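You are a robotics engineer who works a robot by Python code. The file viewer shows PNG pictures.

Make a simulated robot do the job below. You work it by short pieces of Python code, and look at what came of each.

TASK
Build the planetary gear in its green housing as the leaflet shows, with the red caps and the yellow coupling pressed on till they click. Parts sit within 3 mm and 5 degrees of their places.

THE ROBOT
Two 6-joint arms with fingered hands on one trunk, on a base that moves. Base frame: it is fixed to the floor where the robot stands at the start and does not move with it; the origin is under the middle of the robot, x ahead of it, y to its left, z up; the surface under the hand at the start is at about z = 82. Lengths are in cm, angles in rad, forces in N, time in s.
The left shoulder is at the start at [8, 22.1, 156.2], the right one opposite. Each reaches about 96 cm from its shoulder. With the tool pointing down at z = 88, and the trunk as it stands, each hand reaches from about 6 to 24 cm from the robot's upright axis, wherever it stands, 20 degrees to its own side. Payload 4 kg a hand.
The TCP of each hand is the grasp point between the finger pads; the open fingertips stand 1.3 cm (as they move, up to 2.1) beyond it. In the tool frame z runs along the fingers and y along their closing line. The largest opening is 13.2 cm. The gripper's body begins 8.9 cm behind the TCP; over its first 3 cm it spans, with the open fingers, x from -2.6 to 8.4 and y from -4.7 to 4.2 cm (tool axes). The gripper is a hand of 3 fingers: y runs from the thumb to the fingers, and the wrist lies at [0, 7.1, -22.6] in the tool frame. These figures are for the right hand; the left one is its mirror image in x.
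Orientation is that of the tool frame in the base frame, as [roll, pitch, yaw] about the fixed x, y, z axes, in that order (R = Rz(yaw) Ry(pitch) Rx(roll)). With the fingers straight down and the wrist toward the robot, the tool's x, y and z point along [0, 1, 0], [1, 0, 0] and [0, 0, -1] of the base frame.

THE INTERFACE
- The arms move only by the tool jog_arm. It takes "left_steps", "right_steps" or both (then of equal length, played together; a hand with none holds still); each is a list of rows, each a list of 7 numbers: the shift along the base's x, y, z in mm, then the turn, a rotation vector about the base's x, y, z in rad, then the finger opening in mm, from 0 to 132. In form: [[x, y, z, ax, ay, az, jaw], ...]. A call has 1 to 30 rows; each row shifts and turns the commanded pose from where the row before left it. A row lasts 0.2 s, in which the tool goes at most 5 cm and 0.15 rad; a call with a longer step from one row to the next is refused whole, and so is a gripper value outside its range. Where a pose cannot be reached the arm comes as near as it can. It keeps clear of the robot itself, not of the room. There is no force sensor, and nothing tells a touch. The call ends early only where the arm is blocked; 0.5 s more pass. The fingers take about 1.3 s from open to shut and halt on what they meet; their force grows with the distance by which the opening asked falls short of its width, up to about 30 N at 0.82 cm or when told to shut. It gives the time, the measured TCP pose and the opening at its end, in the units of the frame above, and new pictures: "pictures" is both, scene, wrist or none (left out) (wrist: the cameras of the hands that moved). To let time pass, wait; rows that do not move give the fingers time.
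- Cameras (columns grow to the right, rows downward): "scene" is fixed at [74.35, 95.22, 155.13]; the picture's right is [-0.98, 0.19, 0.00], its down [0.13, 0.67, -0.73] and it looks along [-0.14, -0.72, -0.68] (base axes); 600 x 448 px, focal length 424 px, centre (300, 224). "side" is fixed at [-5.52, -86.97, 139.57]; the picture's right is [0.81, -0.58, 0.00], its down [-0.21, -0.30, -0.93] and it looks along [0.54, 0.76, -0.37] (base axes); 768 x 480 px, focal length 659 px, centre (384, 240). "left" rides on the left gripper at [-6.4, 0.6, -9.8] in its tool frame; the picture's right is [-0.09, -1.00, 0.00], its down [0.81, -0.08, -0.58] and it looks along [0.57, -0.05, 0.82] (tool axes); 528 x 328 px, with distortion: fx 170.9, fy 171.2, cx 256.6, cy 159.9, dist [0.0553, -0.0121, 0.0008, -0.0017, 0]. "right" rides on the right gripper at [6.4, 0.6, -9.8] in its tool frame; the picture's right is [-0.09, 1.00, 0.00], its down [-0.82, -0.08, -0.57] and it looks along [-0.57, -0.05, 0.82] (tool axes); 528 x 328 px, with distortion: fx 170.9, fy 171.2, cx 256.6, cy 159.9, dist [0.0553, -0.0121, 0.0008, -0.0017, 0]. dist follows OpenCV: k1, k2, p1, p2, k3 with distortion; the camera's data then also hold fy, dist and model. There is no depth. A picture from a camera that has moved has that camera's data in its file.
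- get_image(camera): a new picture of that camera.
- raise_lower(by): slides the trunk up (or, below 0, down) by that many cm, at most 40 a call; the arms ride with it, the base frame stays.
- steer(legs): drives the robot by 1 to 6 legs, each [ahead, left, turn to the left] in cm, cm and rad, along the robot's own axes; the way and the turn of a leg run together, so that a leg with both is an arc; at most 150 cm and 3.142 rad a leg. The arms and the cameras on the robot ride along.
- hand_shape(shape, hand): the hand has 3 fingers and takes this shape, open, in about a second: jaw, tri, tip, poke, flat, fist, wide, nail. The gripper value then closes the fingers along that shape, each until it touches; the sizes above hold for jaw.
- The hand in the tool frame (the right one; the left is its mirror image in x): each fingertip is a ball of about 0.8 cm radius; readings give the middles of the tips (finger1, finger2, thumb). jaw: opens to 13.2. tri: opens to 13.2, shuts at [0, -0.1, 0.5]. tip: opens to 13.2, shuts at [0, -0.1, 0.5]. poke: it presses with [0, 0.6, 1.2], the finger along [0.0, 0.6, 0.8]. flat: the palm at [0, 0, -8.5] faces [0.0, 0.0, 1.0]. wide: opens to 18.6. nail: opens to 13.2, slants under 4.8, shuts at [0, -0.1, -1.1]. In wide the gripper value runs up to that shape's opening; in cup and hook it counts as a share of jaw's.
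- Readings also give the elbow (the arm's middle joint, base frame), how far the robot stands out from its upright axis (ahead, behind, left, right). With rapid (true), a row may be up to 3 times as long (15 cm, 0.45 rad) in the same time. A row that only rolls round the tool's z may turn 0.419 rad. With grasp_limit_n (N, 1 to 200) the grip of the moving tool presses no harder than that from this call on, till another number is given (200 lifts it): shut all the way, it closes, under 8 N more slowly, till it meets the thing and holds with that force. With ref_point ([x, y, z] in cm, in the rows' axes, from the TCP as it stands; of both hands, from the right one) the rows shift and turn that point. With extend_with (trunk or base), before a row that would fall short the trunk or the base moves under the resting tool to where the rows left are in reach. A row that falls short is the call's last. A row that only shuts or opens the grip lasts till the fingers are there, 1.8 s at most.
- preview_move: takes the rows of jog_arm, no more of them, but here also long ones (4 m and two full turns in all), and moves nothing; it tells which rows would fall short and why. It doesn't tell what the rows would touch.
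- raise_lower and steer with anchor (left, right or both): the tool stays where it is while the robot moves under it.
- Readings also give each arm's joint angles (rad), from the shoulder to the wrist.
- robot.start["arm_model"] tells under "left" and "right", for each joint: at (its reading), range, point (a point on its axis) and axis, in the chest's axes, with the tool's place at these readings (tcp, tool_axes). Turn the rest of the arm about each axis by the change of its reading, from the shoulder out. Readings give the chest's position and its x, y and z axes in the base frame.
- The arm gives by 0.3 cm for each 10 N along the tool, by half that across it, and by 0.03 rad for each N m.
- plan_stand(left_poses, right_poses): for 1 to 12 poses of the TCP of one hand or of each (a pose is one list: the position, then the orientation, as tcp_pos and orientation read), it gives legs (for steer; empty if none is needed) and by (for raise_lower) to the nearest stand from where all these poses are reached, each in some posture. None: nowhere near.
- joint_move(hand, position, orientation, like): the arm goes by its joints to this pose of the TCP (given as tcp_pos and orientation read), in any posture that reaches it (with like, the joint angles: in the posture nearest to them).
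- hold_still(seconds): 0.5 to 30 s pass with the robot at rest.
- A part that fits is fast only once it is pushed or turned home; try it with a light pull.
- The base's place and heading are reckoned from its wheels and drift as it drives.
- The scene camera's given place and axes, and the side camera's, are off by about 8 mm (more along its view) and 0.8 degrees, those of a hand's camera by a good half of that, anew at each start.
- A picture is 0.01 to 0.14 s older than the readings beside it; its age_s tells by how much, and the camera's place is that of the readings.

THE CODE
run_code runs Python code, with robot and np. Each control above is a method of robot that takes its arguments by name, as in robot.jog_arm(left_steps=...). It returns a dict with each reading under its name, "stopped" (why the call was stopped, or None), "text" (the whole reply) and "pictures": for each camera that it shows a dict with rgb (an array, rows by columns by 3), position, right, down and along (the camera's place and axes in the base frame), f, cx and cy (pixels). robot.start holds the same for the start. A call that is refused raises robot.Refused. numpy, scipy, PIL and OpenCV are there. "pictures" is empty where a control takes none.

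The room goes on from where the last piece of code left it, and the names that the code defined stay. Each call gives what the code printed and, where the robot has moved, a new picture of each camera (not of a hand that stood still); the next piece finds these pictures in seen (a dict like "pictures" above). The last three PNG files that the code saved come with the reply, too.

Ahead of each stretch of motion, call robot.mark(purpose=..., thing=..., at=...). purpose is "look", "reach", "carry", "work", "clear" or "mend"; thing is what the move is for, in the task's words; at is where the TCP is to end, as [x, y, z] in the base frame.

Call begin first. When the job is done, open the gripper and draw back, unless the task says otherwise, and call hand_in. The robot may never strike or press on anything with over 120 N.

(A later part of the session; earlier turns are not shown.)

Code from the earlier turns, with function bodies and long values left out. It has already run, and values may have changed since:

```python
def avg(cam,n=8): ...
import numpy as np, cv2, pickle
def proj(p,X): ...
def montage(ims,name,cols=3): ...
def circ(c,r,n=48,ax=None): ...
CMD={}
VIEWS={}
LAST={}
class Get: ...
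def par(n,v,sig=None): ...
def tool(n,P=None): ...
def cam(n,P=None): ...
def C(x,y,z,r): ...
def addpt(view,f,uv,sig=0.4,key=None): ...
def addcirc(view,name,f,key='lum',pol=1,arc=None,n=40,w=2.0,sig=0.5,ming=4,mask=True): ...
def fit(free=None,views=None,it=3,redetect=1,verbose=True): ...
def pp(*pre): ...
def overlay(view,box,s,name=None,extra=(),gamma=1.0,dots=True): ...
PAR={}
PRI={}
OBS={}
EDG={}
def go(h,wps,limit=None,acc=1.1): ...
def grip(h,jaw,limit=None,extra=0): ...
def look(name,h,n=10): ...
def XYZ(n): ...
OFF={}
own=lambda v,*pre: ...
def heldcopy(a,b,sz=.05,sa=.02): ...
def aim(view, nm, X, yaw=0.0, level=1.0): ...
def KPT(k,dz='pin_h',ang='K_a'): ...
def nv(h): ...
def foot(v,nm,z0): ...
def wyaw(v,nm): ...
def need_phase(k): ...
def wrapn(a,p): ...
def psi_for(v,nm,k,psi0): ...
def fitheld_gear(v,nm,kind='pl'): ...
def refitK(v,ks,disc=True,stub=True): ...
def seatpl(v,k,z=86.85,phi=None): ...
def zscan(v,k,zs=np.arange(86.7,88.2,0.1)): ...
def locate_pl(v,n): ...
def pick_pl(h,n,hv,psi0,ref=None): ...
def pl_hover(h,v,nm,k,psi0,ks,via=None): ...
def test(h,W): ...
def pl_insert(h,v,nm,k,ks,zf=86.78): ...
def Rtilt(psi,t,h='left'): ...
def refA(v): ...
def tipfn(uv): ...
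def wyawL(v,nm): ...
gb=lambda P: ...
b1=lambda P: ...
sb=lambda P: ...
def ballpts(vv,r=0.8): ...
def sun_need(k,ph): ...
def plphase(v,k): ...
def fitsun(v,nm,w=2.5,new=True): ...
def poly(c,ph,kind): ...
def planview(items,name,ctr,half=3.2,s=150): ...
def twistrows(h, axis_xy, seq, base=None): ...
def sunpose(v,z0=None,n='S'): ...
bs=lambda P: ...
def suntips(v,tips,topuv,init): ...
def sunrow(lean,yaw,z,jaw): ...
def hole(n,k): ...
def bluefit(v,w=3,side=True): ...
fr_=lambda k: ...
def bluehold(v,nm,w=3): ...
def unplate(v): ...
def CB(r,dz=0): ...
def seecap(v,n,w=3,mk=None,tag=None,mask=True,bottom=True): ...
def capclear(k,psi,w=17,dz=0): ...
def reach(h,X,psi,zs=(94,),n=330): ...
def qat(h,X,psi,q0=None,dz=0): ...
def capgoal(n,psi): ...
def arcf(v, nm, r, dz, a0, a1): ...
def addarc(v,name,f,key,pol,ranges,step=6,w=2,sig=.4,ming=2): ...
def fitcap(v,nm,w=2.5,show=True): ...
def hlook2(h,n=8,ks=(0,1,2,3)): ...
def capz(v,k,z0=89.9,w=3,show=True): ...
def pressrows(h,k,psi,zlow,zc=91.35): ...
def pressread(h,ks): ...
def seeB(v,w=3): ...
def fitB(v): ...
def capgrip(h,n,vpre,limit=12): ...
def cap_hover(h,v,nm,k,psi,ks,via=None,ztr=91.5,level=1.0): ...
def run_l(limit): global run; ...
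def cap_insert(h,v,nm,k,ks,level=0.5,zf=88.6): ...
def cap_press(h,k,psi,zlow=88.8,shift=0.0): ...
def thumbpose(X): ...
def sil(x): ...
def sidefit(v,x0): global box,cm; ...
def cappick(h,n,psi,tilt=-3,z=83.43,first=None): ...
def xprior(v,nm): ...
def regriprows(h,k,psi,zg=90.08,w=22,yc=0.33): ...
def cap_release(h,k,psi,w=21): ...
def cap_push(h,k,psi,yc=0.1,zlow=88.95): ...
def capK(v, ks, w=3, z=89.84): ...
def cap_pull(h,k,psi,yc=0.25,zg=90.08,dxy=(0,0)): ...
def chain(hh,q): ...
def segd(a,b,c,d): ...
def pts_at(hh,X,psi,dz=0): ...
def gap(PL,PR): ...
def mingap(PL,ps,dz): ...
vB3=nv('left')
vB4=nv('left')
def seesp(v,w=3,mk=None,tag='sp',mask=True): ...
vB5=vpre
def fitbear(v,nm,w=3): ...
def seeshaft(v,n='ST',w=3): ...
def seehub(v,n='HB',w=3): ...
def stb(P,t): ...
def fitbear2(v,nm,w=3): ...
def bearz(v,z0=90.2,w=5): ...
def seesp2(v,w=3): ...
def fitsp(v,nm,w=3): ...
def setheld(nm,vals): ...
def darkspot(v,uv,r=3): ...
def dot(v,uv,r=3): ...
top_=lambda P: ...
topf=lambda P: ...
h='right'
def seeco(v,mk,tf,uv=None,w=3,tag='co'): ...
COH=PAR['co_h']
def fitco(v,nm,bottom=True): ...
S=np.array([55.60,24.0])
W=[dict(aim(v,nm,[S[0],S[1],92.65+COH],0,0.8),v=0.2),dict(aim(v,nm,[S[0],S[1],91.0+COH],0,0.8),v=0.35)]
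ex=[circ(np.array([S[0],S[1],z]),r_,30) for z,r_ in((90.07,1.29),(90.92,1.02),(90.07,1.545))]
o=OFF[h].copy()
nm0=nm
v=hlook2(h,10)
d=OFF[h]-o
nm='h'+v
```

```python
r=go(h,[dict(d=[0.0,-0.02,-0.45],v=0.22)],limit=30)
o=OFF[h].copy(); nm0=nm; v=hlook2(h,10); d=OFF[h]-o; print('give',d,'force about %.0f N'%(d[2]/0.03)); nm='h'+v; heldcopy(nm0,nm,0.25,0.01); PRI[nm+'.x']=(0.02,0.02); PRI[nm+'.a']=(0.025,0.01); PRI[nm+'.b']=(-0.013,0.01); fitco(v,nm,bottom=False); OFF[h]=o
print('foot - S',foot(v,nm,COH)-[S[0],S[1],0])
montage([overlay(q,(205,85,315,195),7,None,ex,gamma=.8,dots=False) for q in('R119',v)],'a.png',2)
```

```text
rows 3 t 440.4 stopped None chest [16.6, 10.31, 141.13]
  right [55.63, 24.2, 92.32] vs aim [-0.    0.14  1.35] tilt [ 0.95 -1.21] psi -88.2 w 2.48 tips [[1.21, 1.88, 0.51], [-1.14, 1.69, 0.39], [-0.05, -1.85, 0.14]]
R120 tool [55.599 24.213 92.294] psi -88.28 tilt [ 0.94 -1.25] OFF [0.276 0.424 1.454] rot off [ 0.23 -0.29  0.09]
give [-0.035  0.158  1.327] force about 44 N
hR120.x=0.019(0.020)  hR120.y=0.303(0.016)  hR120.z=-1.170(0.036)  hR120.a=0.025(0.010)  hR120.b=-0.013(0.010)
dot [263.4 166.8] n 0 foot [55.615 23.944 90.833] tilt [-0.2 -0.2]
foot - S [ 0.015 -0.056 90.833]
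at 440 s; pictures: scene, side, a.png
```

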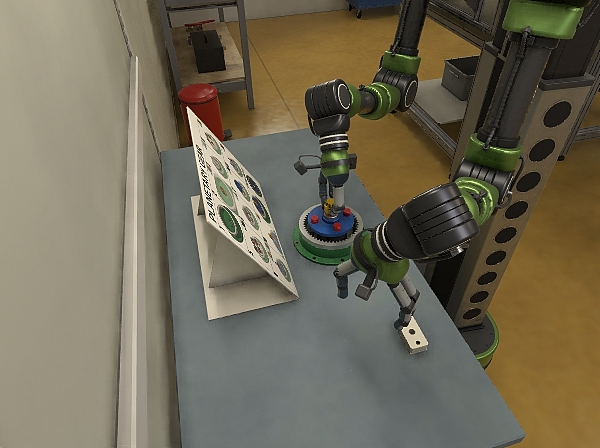

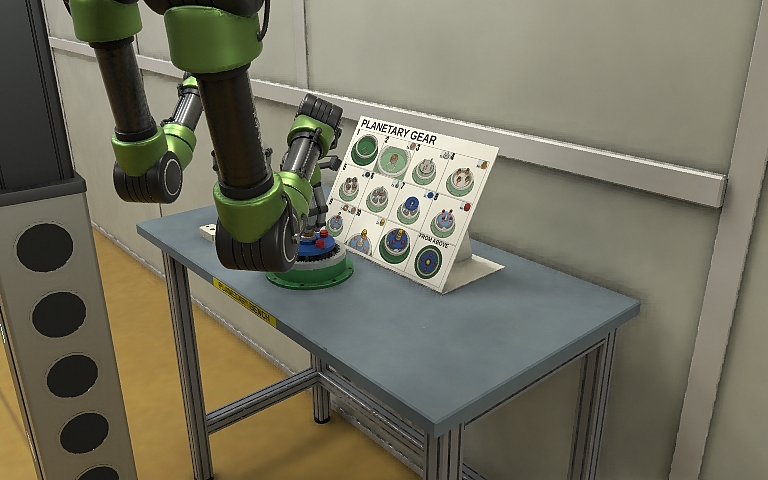

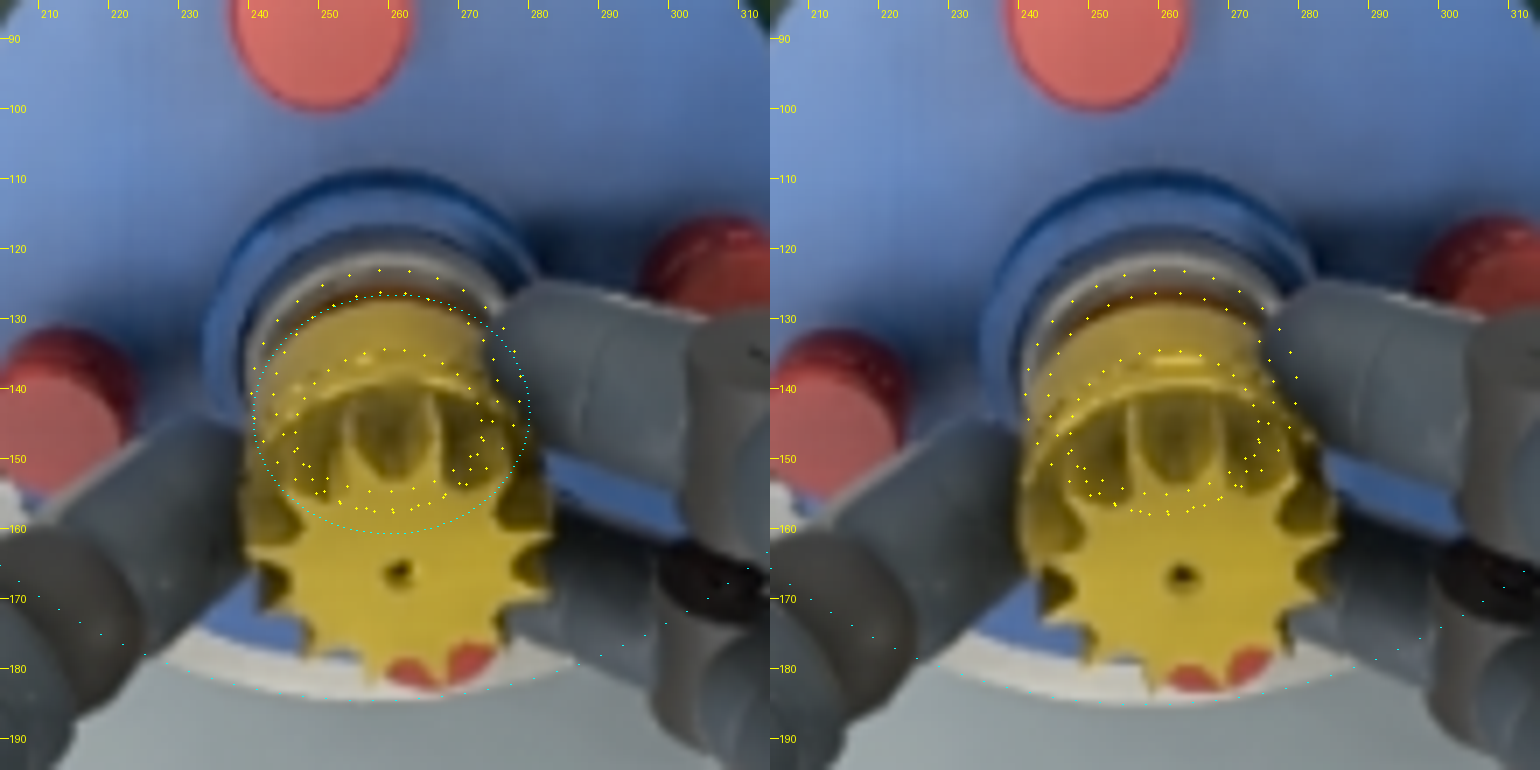

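```python
robot.mark(purpose='work',thing='yellow coupling',at=[55.6,24.15,92.95])
r=go(h,[dict(d=[0.0,0.05,1.45],v=0.5),dict(d=[0,0,0.55],v=0.25)],limit=8)
o=OFF[h].copy(); nm0=nm; v=hlook2(h,10); d=OFF[h]-o; print('give',d,'force about %.0f N'%(d[2]/0.03)); nm='h'+v; heldcopy(nm0,nm,0.25,0.01); PRI[nm+'.x']=(0.02,0.02); PRI[nm+'.a']=(0.025,0.01); PRI[nm+'.b']=(-0.013,0.01); fitco(v,nm,bottom=False); OFF[h]=o
print('foot - S',foot(v,nm,COH)-[S[0],S[1],0]); fitB(v); capK(v,[0,1,3])
montage([overlay(q,(205,85,315,195),7,None,ex,gamma=.8,dots=False) for q in('R120',v)],'a.png',2)
```

```text
rows 6 t 442.0 stopped None chest [16.94, 10.46, 141.05]
  right [55.6, 23.86, 92.84] vs aim [-0.03 -0.25 -0.13] tilt [ 0.33 -1.57] psi -88.3 w 2.3 tips [[1.2, 1.89, 0.58], [-1.2, 1.65, 0.52], [-0.02, -2.03, 0.31]]
R121 tool [55.589 23.955 92.79 ] psi -88.33 tilt [ 0.38 -1.57] OFF [ 0.266  0.115 -0.05 ] rot off [-0.09  0.28  0.02]
give [-0.045 -0.151 -0.177] force about -6 N
hR121.x=0.023(0.020)  hR121.y=0.204(0.016)  hR121.z=-0.822(0.038)  hR121.a=0.025(0.010)  hR121.b=-0.013(0.010)
dot [261.7 163.6] n 0 foot [55.593 23.767 90.98 ] tilt [0.4 0.2]
foot - S [-0.007 -0.233 90.98 ]
plate [ 0.08 -0.03 88.99] tilt [-4.6 -0. ]
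K [ 0.09 -0.    2.1 ] angle 7.03 [(0, 89.84, [17, 10, 11]), (1, 89.84, [11, 10, 10]), (3, 89.84, [4, 7, 11])]
at 442 s; pictures: scene, right, side, a.png
```

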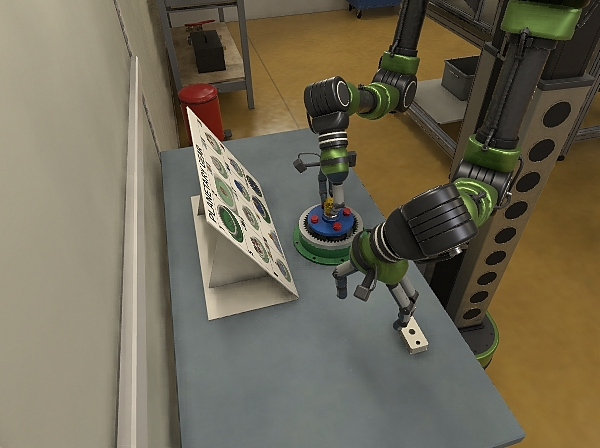

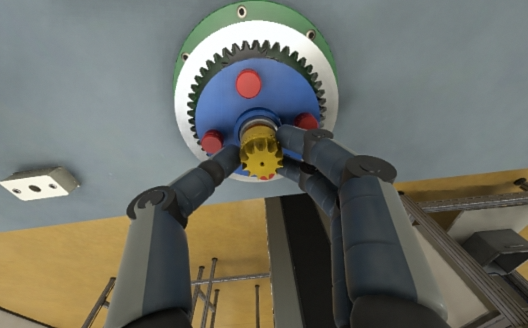

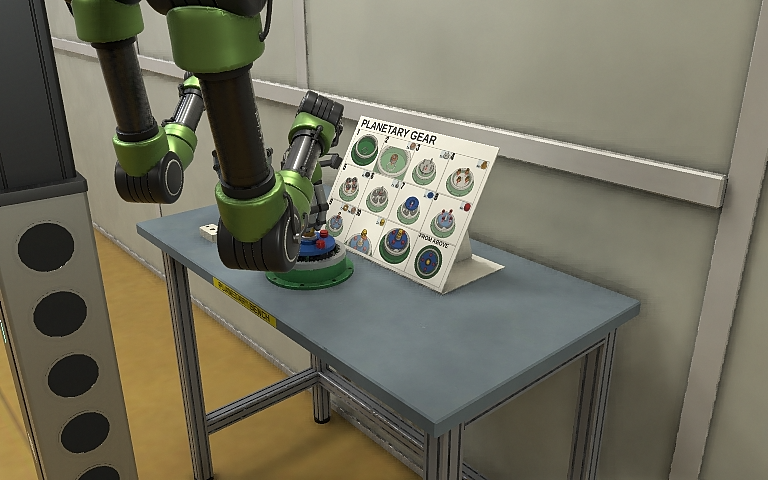

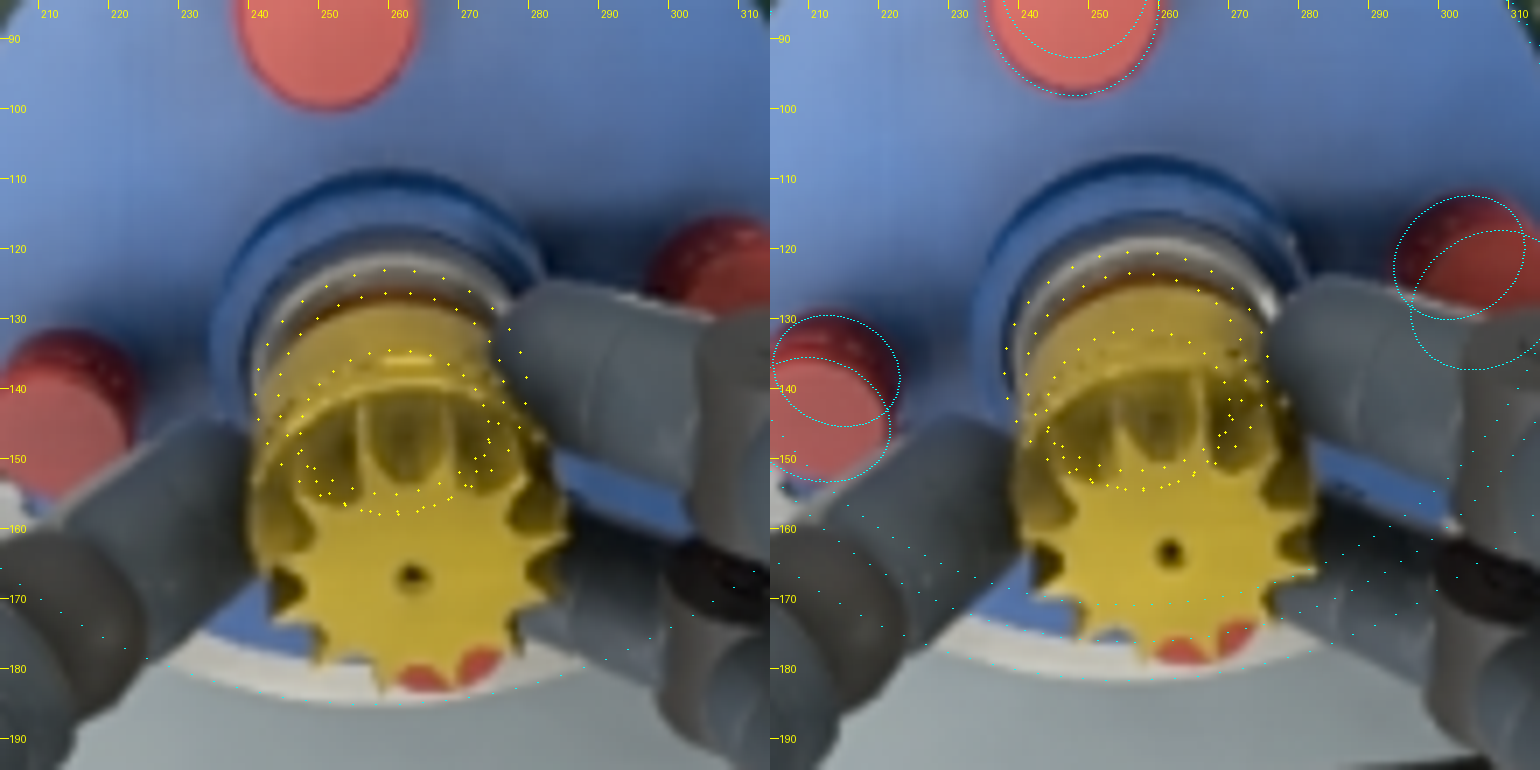

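```python
robot.mark(purpose='clear',thing='yellow coupling',at=[55.6,24.1,92.6])
r=go(h,[dict(d=[-0.02,0.08,-0.35],v=0.35)],limit=8)
r=grip(h,48,12)
v=hlook2(h,12)
par('CP.x',55.58,0.15); par('CP.y',23.95,0.15); par('CP.z',90.9+COH,0.3); par('CP.a',0,0.02); par('CP.b',0,0.02)
def cpfit(v):
    tf=lambda P:np.array([P['CP.x'],P['CP.y'],P['CP.z']])
    uv=dot(v,np.ravel(proj(cam(v),tf(Get(PAR))[None])),4); addpt(v,tf,uv,0.25,key='CPd')
    addcirc(v,'CPb',lambda P,t:np.c_[P['CP.x']-P['CP.a']*COH+P['co_r']*np.cos(t),P['CP.y']-P['CP.b']*COH+P['co_r']*np.sin(t),P['CP.z']-COH+0*t],'lum',1,n=64,w=2.5,arc=(0,70),ming=3,sig=0.5)
    return uv
cpfit(v); fit(own('CP'),[v],redetect=3,verbose=0); pp('CP.'); vF1=v
capK(v,[0,1,3])
overlay(v,(195,85,325,195),8,'a.png',ex,gamma=.8)
```

```text
rows 2 t 442.8 stopped None chest [16.82, 10.27, 141.04]
  right [55.52, 24.0, 92.69] vs aim [-0.09 -0.19  0.07] tilt [ 0.51 -1.68] psi -88.2 w 2.1 tips [[1.2, 1.89, 0.58], [-1.2, 1.65, 0.52], [0.02, -2.04, 0.4]]
rows 1 t 444.0 stopped None chest [16.81, 10.26, 141.04]
  right [55.49, 23.99, 92.65] vs aim [-0.12 -0.2   0.03] tilt [ 0.51 -1.68] psi -88.2 w 4.7 tips [[1.24, 3.19, 0.49], [-1.23, 3.16, 0.46], [0.0, -3.33, 0.39]]
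R122 tool [55.627 24.102 92.689] psi -88.21 tilt [ 0.51 -1.62] OFF [0.325 0.182 0.199] rot off [-0.14  0.15  0.14]
CP.x=55.581(0.085)  CP.y=23.918(0.016)  CP.z=93.630(0.120)  CP.a=0.001(0.014)  CP.b=0.003(0.008)
K [0.06 0.03 2.1 ] angle 7.13 [(0, 89.84, [17, 10, 10]), (1, 89.84, [4, 10, 10]), (3, 89.84, [1, 3, 11])]
at 444 s; pictures: scene, right, side, a.png
```

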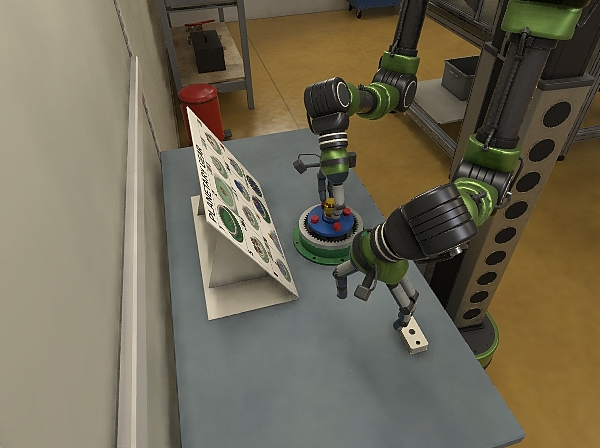

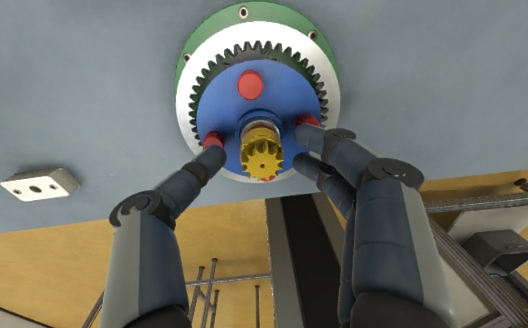

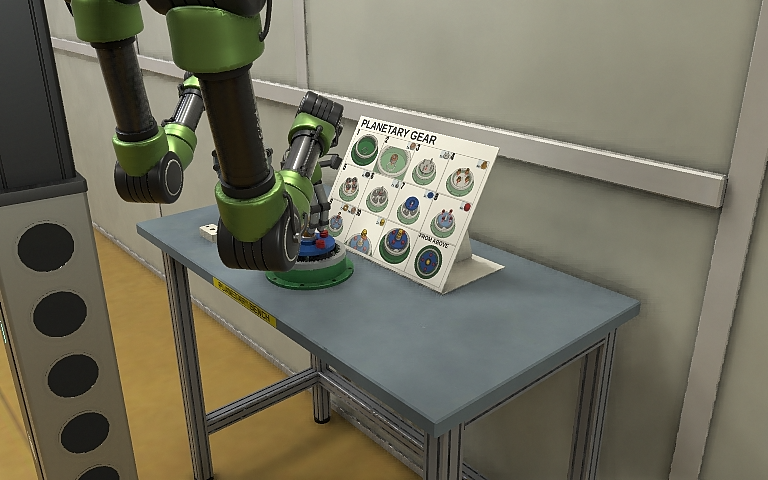

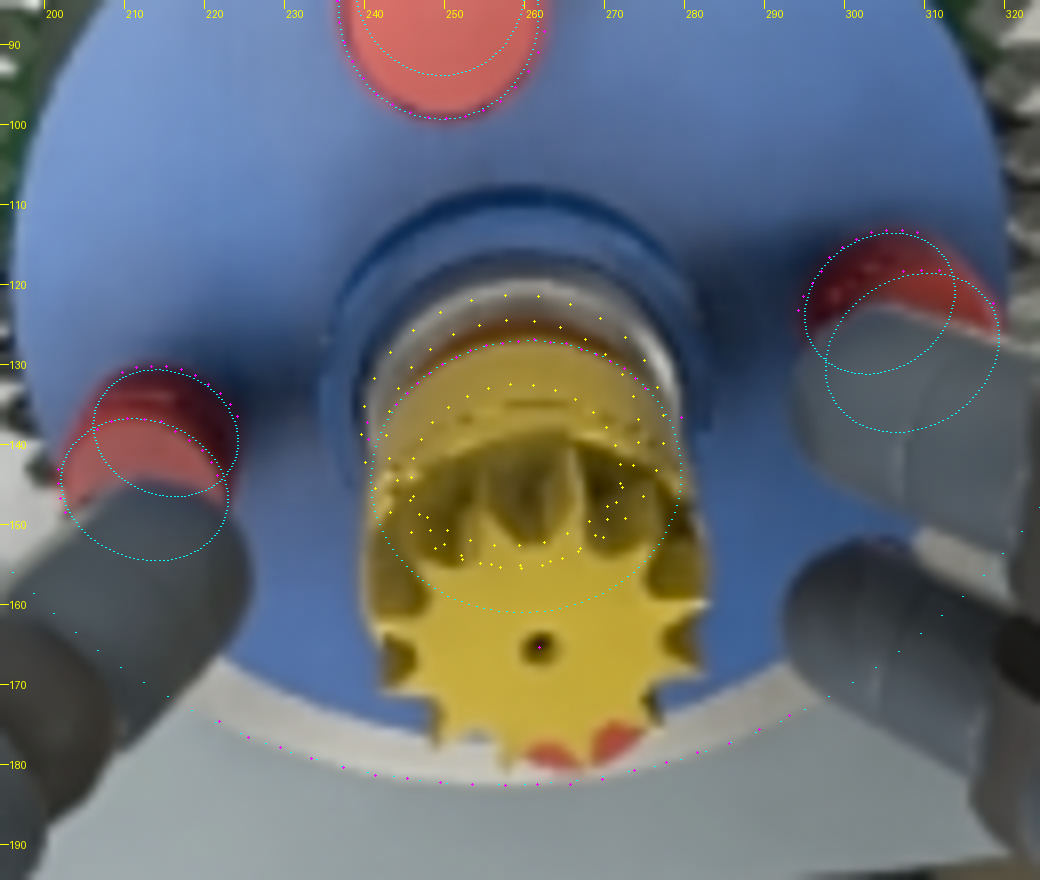

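```python
OFF[h]=np.array([0.3,0.22,0.12]); t0=CMD[h][0]+OFF[h]
W=[dict(p=[t0[0],t0[1],97.0],jaw=62,v=1.8,r=1.2,r2=3),dict(p=[54,8,99.5],psi=-90,jaw=100,v=3.8)]
t=test(h,W); print(t); assert t.startswith('every')
robot.mark(purpose='clear',thing='yellow coupling',at=[54,8,99.5])
r=go(h,W)
v=hlook2(h,12); vF2=v
cpfit(v); fit(own('CP'),[vF1,v],redetect=3,verbose=0); pp('CP.'); capK(v,[0,1,3])
sc=avg('scene',8) if False else None
overlay(v,(20,50,190,200),6.5,'a.png',gamma=.8,dots=False)
```

```text
every row is in reach
rows 11 t 446.7 stopped None chest [16.91, 10.36, 141.1]
  right [54.21, 7.93, 99.58] vs aim [ 0.21 -0.07  0.08] tilt [-0.17 -0.15] psi -90.0 w 10.26 tips [[1.2, 5.82, 0.58], [-1.25, 5.77, 0.58], [-0.05, -5.86, 0.57]]
R123 tool [54.061  7.857 99.73 ] psi -90.00 tilt [-0.17 -0.13] OFF [0.361 0.077 0.35 ] rot off [-0.18  0.17  0.3 ]
CP.x=55.683(0.028)  CP.y=23.891(0.036)  CP.z=93.776(0.028)  CP.a=0.015(0.011)  CP.b=-0.008(0.012)
K [0.09 0.02 2.1 ] angle 6.43 [(0, 89.84, [17, 10, 11]), (1, 89.84, [9, 6, 0]), (3, 89.84, [17, 10, 11])]
at 447 s; pictures: scene, right, side, a.png
```

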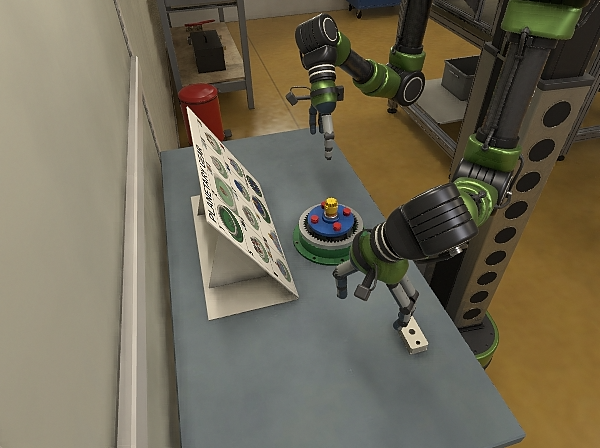

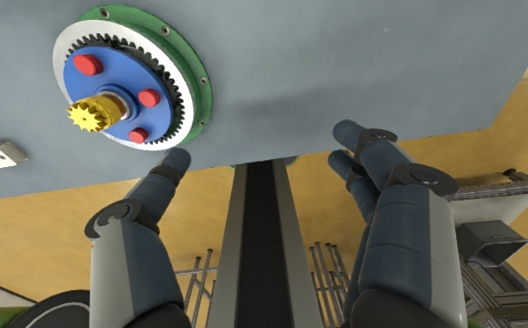

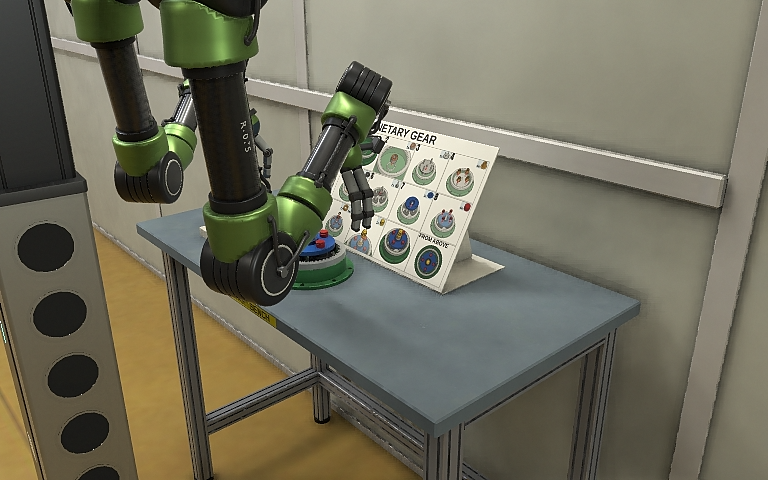

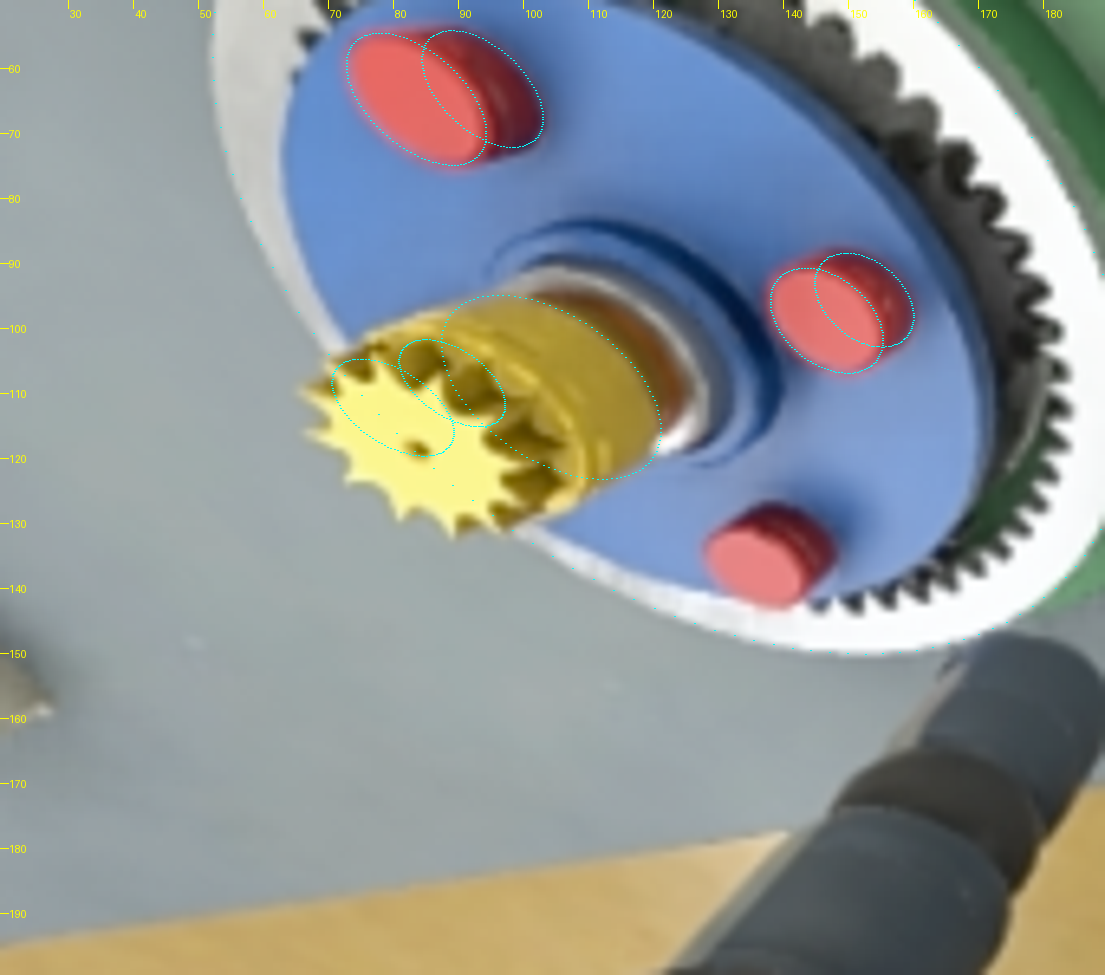

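```python
v=vF2
vL=nv('left'); look(vL,'left',12)
for q in [q for q in OBS if q[1].startswith('KC')]: OBS.pop(q); EDG.pop(q,None)
def addcaps(v,ks):
    for k_ in ks:
        def mk(r,dz,k_=k_):
            def f(P,t):
                c=KPT(k_)(P); return np.c_[c[0]+P[r]*np.cos(t),c[1]+P[r]*np.sin(t),P['KZ%d'%k_]+P[dz]-P['cap_h']+0*t]
            return f
        seecap(v,None,2.5,mk=mk,tag='KC%d'%k_,mask=True,bottom=True)
for k_ in range(4): par('KZ%d'%k_,89.84,0.03)
addcaps(vF2,[0,2,3]); addcaps(vF1,[0,1])
par('BT.x',55.6,0.05); par('BT.y',23.97,0.05); par('BT.z',90.07,0.05); par('bt_r',1.58,0.06)
for q in (vF1,vF2):
    addcirc(q,'BTo',C('BT.x','BT.y','BT.z','bt_r'),'lum',1,n=64,w=2,arc=(0,65),ming=4,sig=0.5)
    addcirc(q,'BTr',C('BT.x','BT.y','BT.z','bear_o'),'orange',1,n=64,w=2,arc=(0,45),ming=3,sig=0.5)
fr=lambda k_:k_.startswith(vF1+'.') or k_.startswith(vF2+'.') or k_.startswith('CP.') or k_.startswith('BT.') or k_ in('bt_r','K.x','K.y','K_a') or k_.startswith('KZ')
fit(fr,[vF1,vF2],redetect=3,verbose=0); pp('CP.'); pp('BT.'); pp('KZ'); print(PAR['bt_r'],np.degrees(PAR['K_a']),XYZ('K')-XYZ('seat'),tool(vF1)[0],tool(vF2)[0]); print('foot',PAR['CP.z']-COH)
montage([overlay(vF2,(60,80,150,145),10,None,gamma=.8),overlay(vL,(285,180,385,280),6.5,None,gamma=.8)],'a.png',2)
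```

```text
CP.x=55.680(0.025)  CP.y=23.878(0.036)  CP.z=93.794(0.031)  CP.a=0.003(0.009)  CP.b=-0.015(0.011)
BT.x=55.644(0.016)  BT.y=23.887(0.015)  BT.z=90.068(0.024)
KZ0=89.816(0.016)  KZ1=89.848(0.021)  KZ2=89.823(0.020)  KZ3=89.846(0.020)
1.6606380236304628 6.681298097452696 [0.06  0.036 2.096] [55.645 24.102 92.672] [54.034  7.846 99.761]
foot 91.15724949808437
at 447 s; pictures: a.png
```

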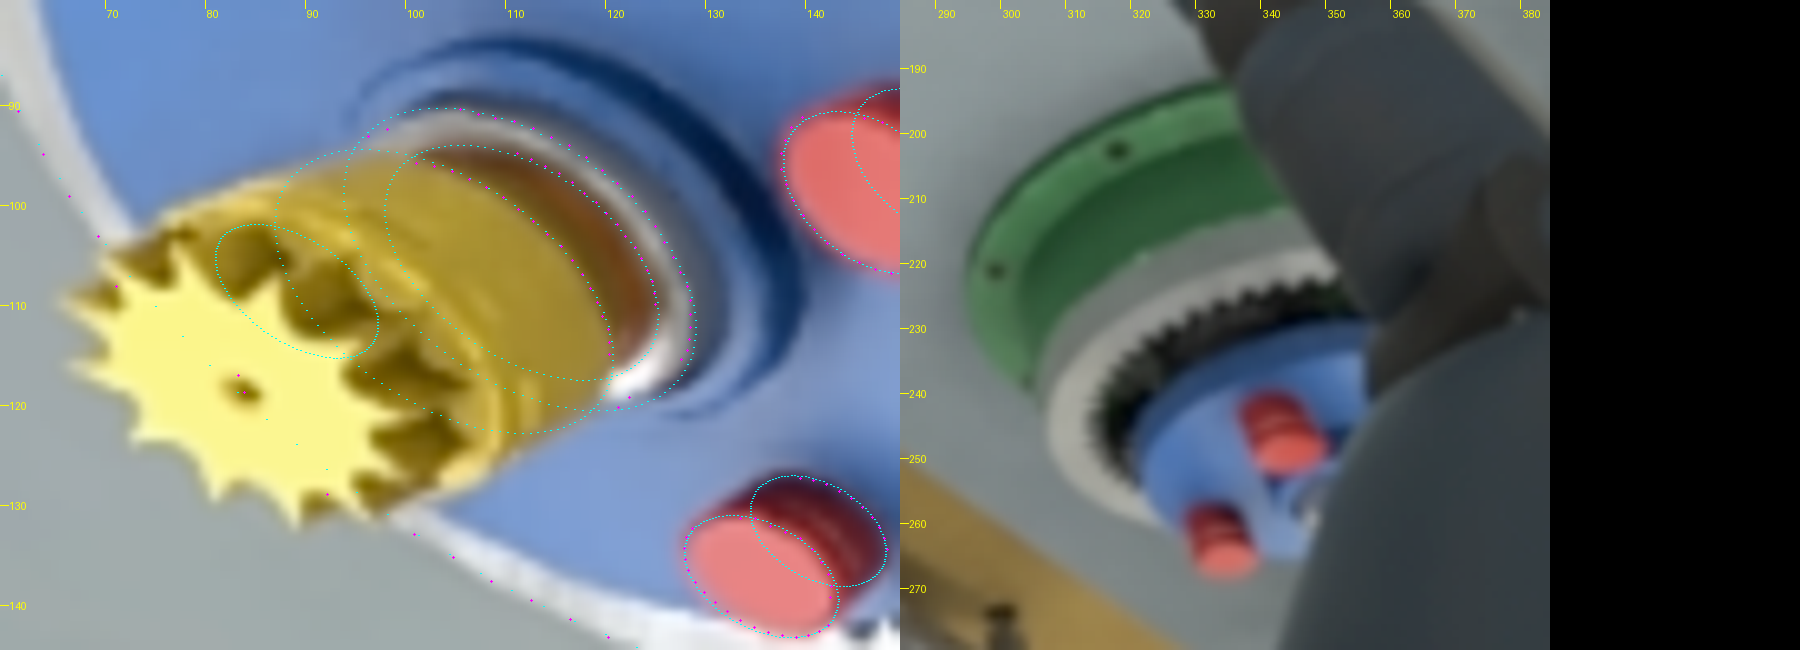

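```python
keep={k_:PAR[k_] for k_ in PAR}
vs=[vB3,vB4,vB5]
for q in vs:
    for k_ in('spb','spbi'): OBS.pop((q,k_),None); EDG.pop((q,k_),None)
par('sp_h',0.95,0.4); par('sp.x',80.3,0.5); par('sp.y',59.84,0.5)
fit(lambda k_:k_.startswith('sp.') or k_.startswith('sp_') or k_.startswith('bear2.') or any(k_.startswith(q+'.') for q in vs),vs,redetect=3,verbose=0); pp('sp')
ims=[]
for hh in (0.8,1.0):
    z0=90.07; c0=np.array([55.60,23.97,0])
    ex2=[circ(c0+[0,0,z0+z],r_,48) for z,r_ in((hh,1.02),(hh,0.70),(hh-0.08,1.1))]
    ims.append(overlay('L87',(228,138,278,188),14,None,ex2,gamma=.7,dots=False))
montage(ims,'a.png',2)
# brass band along the middle column of L87
im=np.asarray(VIEWS['L87']['rgb'],float)[138:166,250:254].mean(1); print([(138+i,*np.round(x).astype(int).tolist()) for i,x in enumerate(im)])
d_=np.array([np.cos(np.radians(47.7)),np.sin(np.radians(47.7)),0])
for lab,z,r_ in (('bearing orange o',0,1.291),('foot',0.08,1.1),('h.8 ch',0.72,1.1),('h.8 top',0.8,1.02),('h.8 in',0.8,0.70),('h.8 bore',0.72,0.63),('h1 ch',0.92,1.1),('h1 top',1.0,1.02),('h1 in',1.0,0.70),('h1 bore',0.92,0.63)):
    print(lab,np.ravel(proj(cam('L87'),(c0+[0,0,z0+z]+r_*d_)[None])).round(1))
```

```text
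sp.x=80.344(0.072)  sp.y=59.816(0.048)  sp_ro=1.014(0.008)  sp_ri=0.695(0.006)  sp_h=0.950(0.083)
[(138, 96, 98, 97), (139, 118, 118, 112), (140, 112, 110, 101), (141, 93, 86, 76), (142, 93, 75, 61), (143, 99, 68, 47), (144, 98, 56, 28), (145, 94, 49, 17), (146, 89, 46, 14), (147, 81, 45, 12), (148, 77, 46, 13), (149, 78, 49, 15), (150, 82, 54, 18), (151, 88, 57, 19), (152, 94, 64, 20), (153, 112, 80, 30), (154, 126, 94, 40), (155, 118, 90, 36), (156, 89, 64, 18), (157, 73, 52, 14), (158, 67, 51, 20), (159, 62, 49, 28), (160, 63, 54, 40), (161, 65, 58, 49), (162, 68, 62, 55), (163, 72, 66, 60), (164, 76, 72, 66), (165, 83, 79, 74)]
bearing orange o [254.4 142.9]
foot [254.2 146.2]
h.8 ch [254.  151.5]
h.8 top [253.9 153.3]
h.8 in [253.5 157.6]
h.8 bore [253.4 157.9]
h1 ch [254.  153.2]
h1 top [253.8 155.1]
h1 in [253.4 159.5]
h1 bore [253.3 159.7]
at 447 s; pictures: a.png
```

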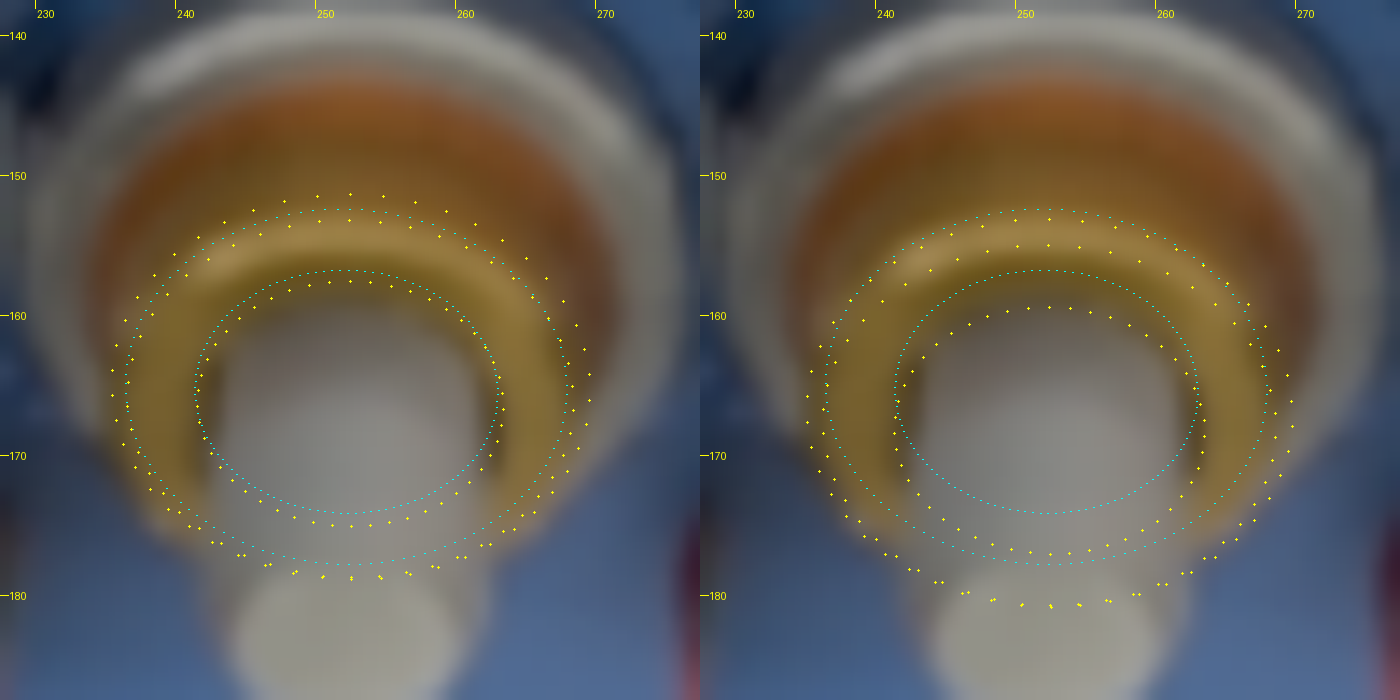

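```python
from PIL import Image
def mean_img(c,n=6): return np.mean([robot.get_image(camera=c)['pictures'][c]['rgb'].astype(float) for _ in range(n)],0)
A1=mean_img('scene'); A0=robot.start['pictures']['scene']['rgb'].astype(float)
box=(150,95,470,440)
f=lambda a:Image.fromarray(np.clip(a,0,255).astype(np.uint8)).crop(box).resize((800,862),Image.BICUBIC)
im=Image.new('RGB',(1600,862)); im.paste(f(A0),(0,0)); im.paste(f(A1),(800,0)); im.save('a.png')
Image.fromarray(np.clip(A1,0,255).astype(np.uint8)).crop((285,185,380,275)).resize((950,900),Image.BICUBIC).save('b.png')
r=LAST['r']; print(r['left_tcp_pos'],r['left_width'],r['right_tcp_pos'],r['right_width'])
```

```text
[56.55, 54.99, 96.11] 9.14 [54.21, 7.93, 99.58] 10.26
at 447 s; pictures: a.png, b.png
```

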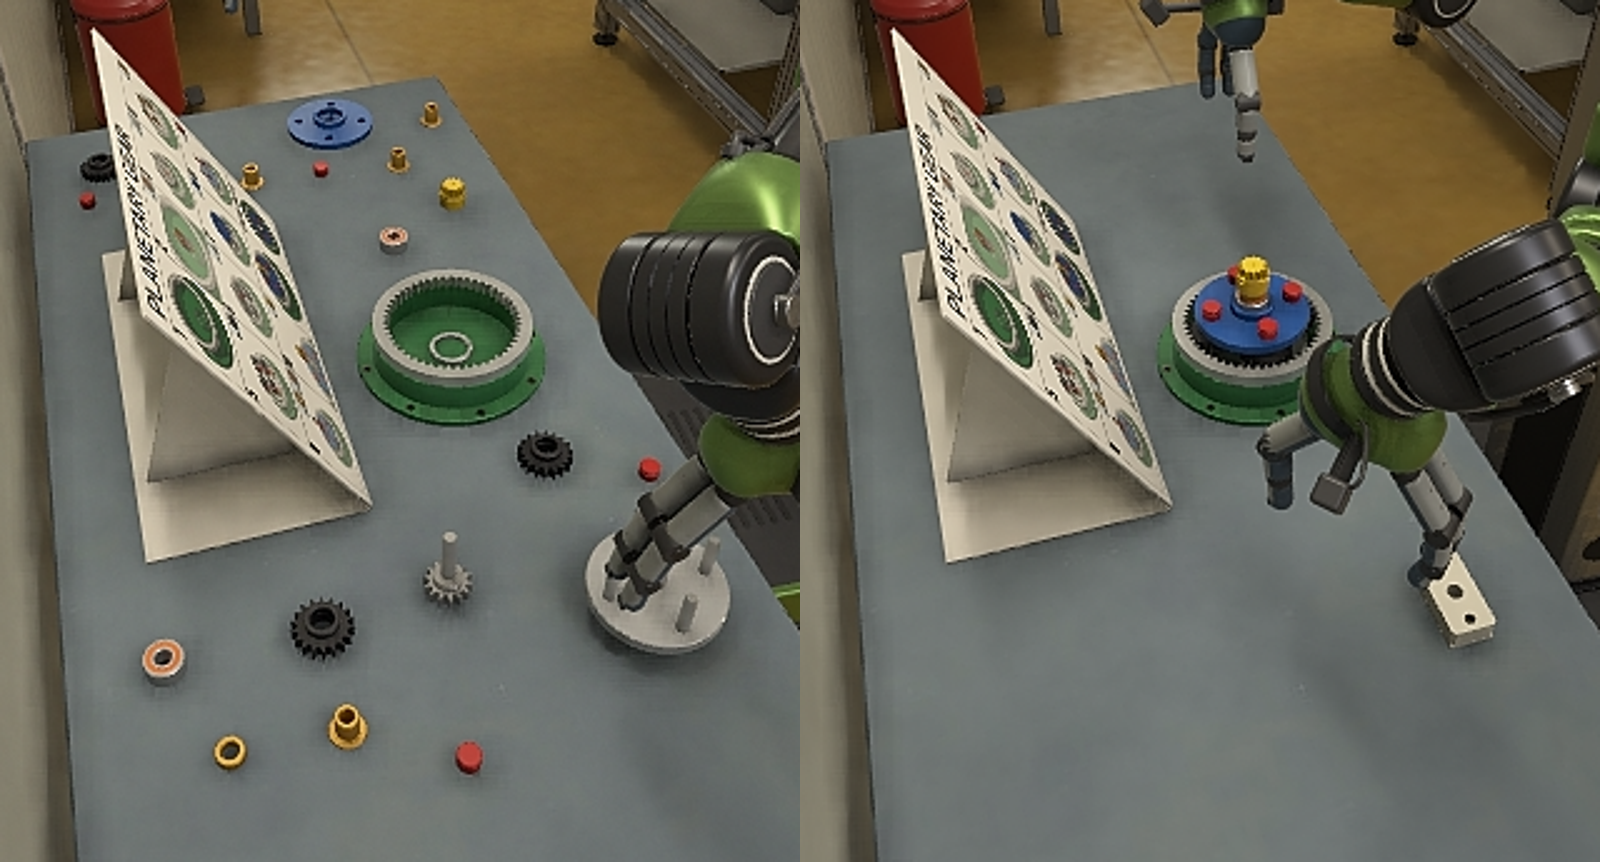

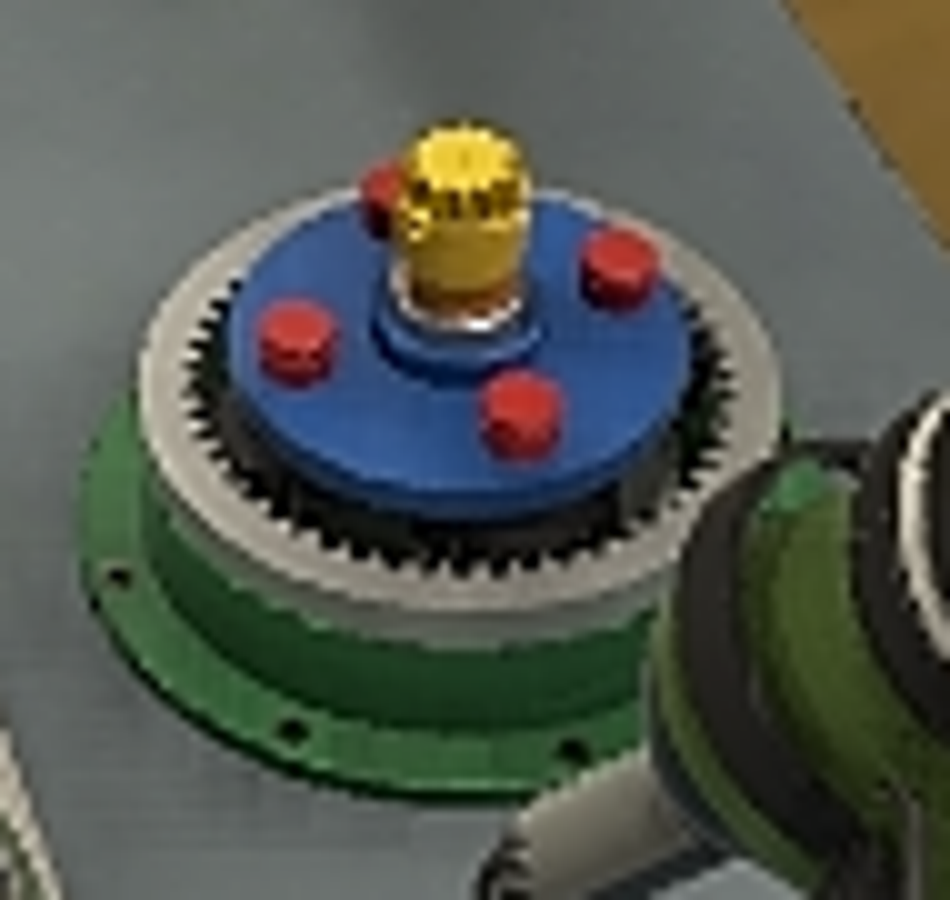

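Request:
hand_in()

```text
Handed in.
```

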